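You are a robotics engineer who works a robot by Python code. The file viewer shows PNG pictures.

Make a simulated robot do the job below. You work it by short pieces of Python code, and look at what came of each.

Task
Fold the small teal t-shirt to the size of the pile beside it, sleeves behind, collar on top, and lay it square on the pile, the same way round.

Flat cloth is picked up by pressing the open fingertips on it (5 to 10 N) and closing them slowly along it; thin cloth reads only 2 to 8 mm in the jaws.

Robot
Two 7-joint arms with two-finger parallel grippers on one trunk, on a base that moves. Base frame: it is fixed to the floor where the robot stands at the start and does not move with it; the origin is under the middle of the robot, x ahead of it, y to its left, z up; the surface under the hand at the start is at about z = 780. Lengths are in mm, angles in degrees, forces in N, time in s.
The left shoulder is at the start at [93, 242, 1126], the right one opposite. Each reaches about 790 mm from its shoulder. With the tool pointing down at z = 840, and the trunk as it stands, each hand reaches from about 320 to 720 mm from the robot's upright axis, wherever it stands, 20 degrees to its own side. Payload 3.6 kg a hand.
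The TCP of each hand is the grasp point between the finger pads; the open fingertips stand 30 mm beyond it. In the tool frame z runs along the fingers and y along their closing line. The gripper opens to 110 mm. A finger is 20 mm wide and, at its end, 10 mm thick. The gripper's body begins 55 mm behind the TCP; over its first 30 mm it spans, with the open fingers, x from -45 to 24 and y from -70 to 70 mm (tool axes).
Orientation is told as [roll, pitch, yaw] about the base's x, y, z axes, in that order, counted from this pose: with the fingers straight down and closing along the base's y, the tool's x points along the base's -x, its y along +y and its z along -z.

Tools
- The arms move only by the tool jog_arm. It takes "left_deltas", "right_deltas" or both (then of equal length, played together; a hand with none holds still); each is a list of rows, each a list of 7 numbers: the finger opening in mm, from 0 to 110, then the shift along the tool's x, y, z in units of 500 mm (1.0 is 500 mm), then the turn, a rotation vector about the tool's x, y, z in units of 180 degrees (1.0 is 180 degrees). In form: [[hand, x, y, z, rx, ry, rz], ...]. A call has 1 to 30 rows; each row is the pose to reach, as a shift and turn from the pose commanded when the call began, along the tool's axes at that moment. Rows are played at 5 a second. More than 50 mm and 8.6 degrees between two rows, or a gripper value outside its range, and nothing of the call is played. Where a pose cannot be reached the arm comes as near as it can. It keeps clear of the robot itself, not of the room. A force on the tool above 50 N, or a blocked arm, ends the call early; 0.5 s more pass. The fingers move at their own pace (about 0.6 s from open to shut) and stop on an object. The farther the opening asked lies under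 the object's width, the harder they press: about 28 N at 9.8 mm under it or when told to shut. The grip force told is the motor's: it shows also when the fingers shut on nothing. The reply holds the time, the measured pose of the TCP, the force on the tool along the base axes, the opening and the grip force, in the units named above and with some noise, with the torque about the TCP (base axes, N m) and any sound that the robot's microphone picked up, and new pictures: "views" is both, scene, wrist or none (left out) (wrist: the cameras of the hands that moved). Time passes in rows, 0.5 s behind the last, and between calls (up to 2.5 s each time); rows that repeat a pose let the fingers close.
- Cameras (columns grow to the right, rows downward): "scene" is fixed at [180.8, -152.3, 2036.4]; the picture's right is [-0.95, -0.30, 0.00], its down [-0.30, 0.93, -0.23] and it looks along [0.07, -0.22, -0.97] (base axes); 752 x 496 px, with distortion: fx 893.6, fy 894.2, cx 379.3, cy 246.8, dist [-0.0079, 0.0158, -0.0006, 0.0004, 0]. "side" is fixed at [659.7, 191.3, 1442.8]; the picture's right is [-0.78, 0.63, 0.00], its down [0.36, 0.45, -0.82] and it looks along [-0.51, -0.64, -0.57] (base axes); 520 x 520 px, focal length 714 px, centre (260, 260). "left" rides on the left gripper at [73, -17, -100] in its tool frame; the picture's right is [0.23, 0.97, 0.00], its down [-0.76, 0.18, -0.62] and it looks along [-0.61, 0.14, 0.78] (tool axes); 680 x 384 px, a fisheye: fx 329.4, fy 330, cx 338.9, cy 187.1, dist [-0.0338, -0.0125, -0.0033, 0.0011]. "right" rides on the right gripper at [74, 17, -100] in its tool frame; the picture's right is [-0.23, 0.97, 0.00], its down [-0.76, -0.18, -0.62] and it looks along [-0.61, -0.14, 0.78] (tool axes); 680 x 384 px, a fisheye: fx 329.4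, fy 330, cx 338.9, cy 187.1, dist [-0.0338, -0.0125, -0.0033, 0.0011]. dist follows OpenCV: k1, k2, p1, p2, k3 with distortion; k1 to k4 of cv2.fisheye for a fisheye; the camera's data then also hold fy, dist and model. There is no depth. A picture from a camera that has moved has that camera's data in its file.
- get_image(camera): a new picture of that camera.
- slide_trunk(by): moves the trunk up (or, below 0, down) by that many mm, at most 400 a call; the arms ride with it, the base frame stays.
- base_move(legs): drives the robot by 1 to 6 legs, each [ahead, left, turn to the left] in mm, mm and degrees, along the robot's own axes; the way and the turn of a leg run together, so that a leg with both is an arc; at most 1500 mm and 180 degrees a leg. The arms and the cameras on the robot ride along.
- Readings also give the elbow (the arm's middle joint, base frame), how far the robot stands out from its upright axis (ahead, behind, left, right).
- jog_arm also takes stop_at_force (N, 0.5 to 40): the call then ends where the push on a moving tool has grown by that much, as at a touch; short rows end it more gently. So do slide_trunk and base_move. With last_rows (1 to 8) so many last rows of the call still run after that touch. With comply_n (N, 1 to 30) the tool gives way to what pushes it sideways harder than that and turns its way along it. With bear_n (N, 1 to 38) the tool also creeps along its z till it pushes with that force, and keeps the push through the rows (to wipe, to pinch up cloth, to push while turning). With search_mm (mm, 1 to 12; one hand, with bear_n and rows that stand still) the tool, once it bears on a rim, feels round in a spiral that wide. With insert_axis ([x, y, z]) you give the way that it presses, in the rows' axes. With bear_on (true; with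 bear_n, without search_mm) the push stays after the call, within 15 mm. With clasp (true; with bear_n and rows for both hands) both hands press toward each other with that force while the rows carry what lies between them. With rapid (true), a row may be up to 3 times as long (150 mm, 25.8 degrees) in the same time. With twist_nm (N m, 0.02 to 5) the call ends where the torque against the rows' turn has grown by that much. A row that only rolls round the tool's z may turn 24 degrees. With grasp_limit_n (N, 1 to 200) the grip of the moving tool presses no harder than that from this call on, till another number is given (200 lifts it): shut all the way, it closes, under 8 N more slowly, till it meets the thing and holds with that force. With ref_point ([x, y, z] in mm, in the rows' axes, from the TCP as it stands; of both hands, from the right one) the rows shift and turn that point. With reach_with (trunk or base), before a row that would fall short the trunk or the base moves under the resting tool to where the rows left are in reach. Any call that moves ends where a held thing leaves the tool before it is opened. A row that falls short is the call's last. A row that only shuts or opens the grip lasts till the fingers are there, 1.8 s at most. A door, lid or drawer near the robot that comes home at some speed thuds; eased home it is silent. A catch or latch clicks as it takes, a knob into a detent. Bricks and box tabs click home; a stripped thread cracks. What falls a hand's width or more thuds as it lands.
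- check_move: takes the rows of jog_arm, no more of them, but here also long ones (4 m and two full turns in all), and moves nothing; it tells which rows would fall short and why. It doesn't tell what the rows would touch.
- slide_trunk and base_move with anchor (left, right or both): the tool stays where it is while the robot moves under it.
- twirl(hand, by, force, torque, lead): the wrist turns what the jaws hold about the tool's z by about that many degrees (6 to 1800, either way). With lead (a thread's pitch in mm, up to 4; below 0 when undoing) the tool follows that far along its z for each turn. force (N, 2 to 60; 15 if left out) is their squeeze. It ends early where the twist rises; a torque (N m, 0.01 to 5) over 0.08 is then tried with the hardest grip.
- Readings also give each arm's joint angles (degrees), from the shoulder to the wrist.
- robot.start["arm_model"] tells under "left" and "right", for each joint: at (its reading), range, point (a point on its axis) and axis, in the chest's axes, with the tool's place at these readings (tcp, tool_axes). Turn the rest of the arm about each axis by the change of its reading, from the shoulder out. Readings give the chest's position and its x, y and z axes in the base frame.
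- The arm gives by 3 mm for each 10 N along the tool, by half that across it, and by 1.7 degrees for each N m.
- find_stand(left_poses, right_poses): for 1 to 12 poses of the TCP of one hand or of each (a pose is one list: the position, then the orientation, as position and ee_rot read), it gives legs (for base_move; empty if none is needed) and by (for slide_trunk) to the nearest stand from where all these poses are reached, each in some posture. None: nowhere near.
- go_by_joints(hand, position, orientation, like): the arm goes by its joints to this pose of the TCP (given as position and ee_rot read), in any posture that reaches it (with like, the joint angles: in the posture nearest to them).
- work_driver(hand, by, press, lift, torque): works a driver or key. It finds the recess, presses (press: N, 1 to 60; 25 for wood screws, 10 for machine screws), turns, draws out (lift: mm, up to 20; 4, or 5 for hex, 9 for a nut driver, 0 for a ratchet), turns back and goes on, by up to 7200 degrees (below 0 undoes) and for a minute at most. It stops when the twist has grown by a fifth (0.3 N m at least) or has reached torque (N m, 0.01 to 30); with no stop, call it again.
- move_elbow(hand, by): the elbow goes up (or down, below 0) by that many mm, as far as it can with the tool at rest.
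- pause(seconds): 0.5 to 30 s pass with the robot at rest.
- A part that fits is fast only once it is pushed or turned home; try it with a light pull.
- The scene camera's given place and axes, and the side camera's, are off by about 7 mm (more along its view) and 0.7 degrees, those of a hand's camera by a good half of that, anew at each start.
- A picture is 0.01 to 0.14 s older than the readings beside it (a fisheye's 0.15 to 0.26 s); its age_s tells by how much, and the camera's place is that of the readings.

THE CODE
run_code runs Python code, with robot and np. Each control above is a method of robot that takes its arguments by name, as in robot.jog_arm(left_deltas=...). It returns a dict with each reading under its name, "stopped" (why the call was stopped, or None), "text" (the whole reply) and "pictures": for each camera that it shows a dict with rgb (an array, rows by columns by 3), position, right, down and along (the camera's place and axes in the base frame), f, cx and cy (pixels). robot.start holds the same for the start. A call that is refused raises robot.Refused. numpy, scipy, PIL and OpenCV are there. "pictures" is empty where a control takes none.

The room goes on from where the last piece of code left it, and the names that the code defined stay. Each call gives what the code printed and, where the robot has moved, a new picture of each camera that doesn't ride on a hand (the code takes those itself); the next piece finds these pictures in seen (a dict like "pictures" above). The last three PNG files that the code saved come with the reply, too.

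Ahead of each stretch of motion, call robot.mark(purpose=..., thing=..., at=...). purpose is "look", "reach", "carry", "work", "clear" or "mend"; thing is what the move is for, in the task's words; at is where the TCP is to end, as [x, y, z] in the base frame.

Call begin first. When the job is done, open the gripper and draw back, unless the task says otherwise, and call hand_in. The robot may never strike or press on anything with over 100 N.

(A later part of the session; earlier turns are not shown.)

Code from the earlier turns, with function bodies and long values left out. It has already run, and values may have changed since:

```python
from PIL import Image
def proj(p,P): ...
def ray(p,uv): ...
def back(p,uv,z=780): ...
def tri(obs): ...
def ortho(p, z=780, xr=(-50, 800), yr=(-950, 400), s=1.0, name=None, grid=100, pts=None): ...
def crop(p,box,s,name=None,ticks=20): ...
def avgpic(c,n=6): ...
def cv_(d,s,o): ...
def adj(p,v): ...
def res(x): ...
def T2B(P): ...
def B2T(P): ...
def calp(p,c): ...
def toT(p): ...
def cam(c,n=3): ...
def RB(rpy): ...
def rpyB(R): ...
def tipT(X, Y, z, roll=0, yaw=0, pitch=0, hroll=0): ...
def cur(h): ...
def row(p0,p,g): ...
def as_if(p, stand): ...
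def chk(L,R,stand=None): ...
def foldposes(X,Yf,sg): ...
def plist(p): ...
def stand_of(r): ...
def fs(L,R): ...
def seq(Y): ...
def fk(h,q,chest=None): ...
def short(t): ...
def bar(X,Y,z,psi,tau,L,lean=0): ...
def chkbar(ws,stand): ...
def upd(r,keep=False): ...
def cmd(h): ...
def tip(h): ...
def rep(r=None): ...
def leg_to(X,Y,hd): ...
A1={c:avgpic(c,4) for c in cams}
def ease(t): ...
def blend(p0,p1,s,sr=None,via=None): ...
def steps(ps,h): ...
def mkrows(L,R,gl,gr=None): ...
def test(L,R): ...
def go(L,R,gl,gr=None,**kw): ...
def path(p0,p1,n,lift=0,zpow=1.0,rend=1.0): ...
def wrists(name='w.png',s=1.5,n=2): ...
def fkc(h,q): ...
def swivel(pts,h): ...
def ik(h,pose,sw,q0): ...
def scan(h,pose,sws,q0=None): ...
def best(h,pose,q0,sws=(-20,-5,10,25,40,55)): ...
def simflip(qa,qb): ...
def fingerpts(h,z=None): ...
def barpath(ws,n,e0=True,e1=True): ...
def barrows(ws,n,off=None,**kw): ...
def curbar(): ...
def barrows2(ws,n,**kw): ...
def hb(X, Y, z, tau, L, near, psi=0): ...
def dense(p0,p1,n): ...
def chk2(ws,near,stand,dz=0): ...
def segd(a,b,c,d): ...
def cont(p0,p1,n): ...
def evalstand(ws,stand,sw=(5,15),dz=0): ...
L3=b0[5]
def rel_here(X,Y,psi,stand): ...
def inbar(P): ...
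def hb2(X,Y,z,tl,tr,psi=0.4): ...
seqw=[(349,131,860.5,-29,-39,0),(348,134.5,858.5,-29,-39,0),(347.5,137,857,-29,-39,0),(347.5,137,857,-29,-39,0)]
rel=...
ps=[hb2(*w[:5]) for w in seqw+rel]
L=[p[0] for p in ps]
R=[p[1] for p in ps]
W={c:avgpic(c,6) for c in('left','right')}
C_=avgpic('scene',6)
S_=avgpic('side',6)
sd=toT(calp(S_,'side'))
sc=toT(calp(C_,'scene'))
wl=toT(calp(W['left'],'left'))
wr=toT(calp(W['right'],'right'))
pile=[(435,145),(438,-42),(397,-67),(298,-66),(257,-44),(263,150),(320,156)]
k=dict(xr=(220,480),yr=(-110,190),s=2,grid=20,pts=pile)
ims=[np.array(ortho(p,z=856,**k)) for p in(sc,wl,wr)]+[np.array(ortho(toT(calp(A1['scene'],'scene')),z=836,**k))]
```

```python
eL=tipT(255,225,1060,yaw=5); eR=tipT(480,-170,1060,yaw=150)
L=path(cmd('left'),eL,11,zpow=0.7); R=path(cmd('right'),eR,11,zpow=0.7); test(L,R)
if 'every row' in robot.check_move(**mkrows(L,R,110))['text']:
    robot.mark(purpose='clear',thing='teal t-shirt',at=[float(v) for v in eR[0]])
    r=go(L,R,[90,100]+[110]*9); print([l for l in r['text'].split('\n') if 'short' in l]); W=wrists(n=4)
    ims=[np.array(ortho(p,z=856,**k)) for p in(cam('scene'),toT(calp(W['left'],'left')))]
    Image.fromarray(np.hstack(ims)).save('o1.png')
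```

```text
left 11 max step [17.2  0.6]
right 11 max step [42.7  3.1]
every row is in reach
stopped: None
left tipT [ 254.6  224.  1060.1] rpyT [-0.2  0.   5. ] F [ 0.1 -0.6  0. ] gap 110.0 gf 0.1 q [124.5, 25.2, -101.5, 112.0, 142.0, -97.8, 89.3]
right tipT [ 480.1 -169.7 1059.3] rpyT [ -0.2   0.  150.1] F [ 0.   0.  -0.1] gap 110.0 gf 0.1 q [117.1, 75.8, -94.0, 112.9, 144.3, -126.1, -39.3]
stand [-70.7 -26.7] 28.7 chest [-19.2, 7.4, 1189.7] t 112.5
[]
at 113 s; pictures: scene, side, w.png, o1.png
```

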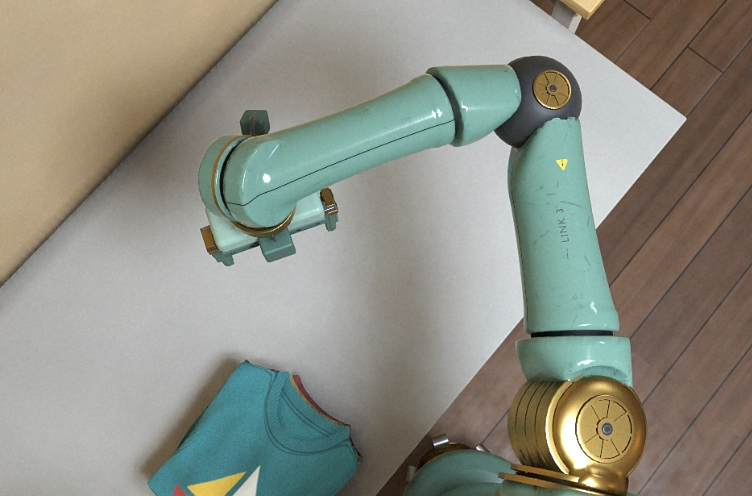

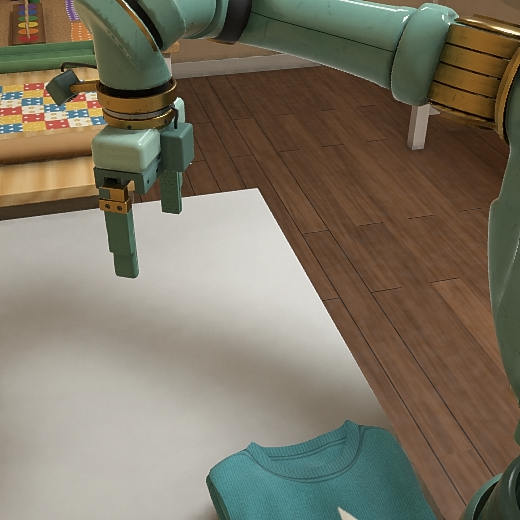

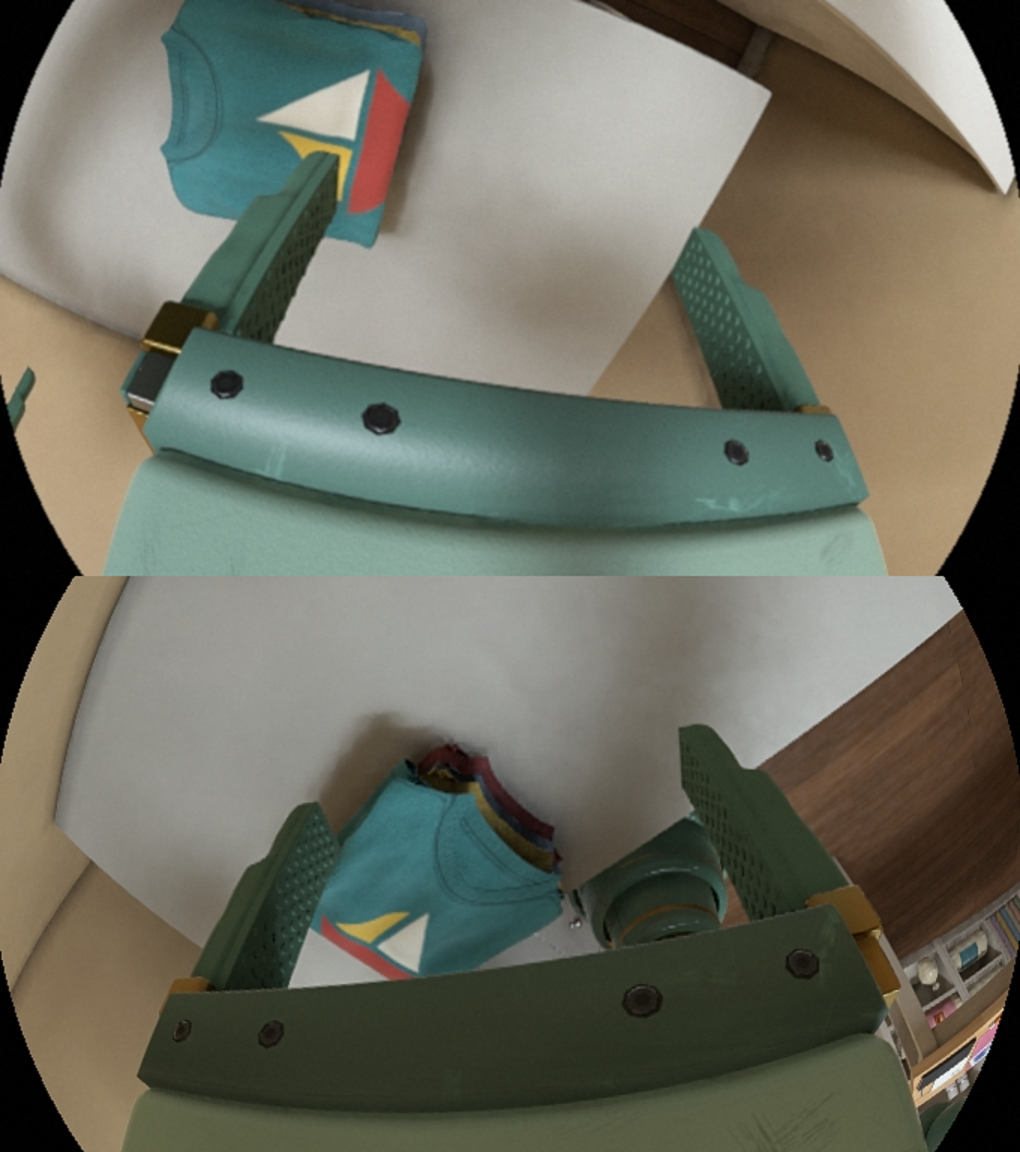

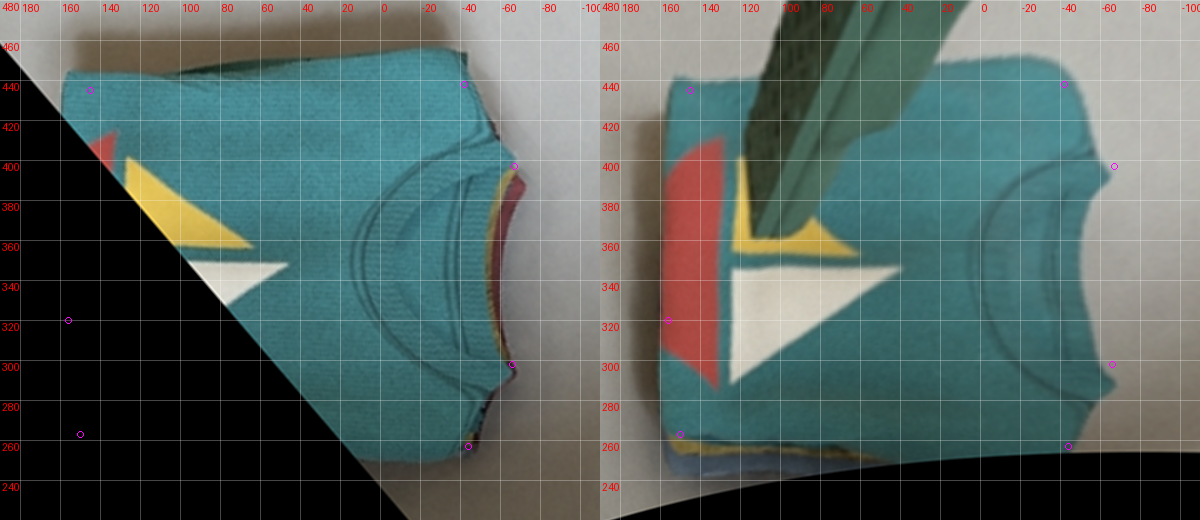

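Request:
hand_in()

```text
Handed in.
```

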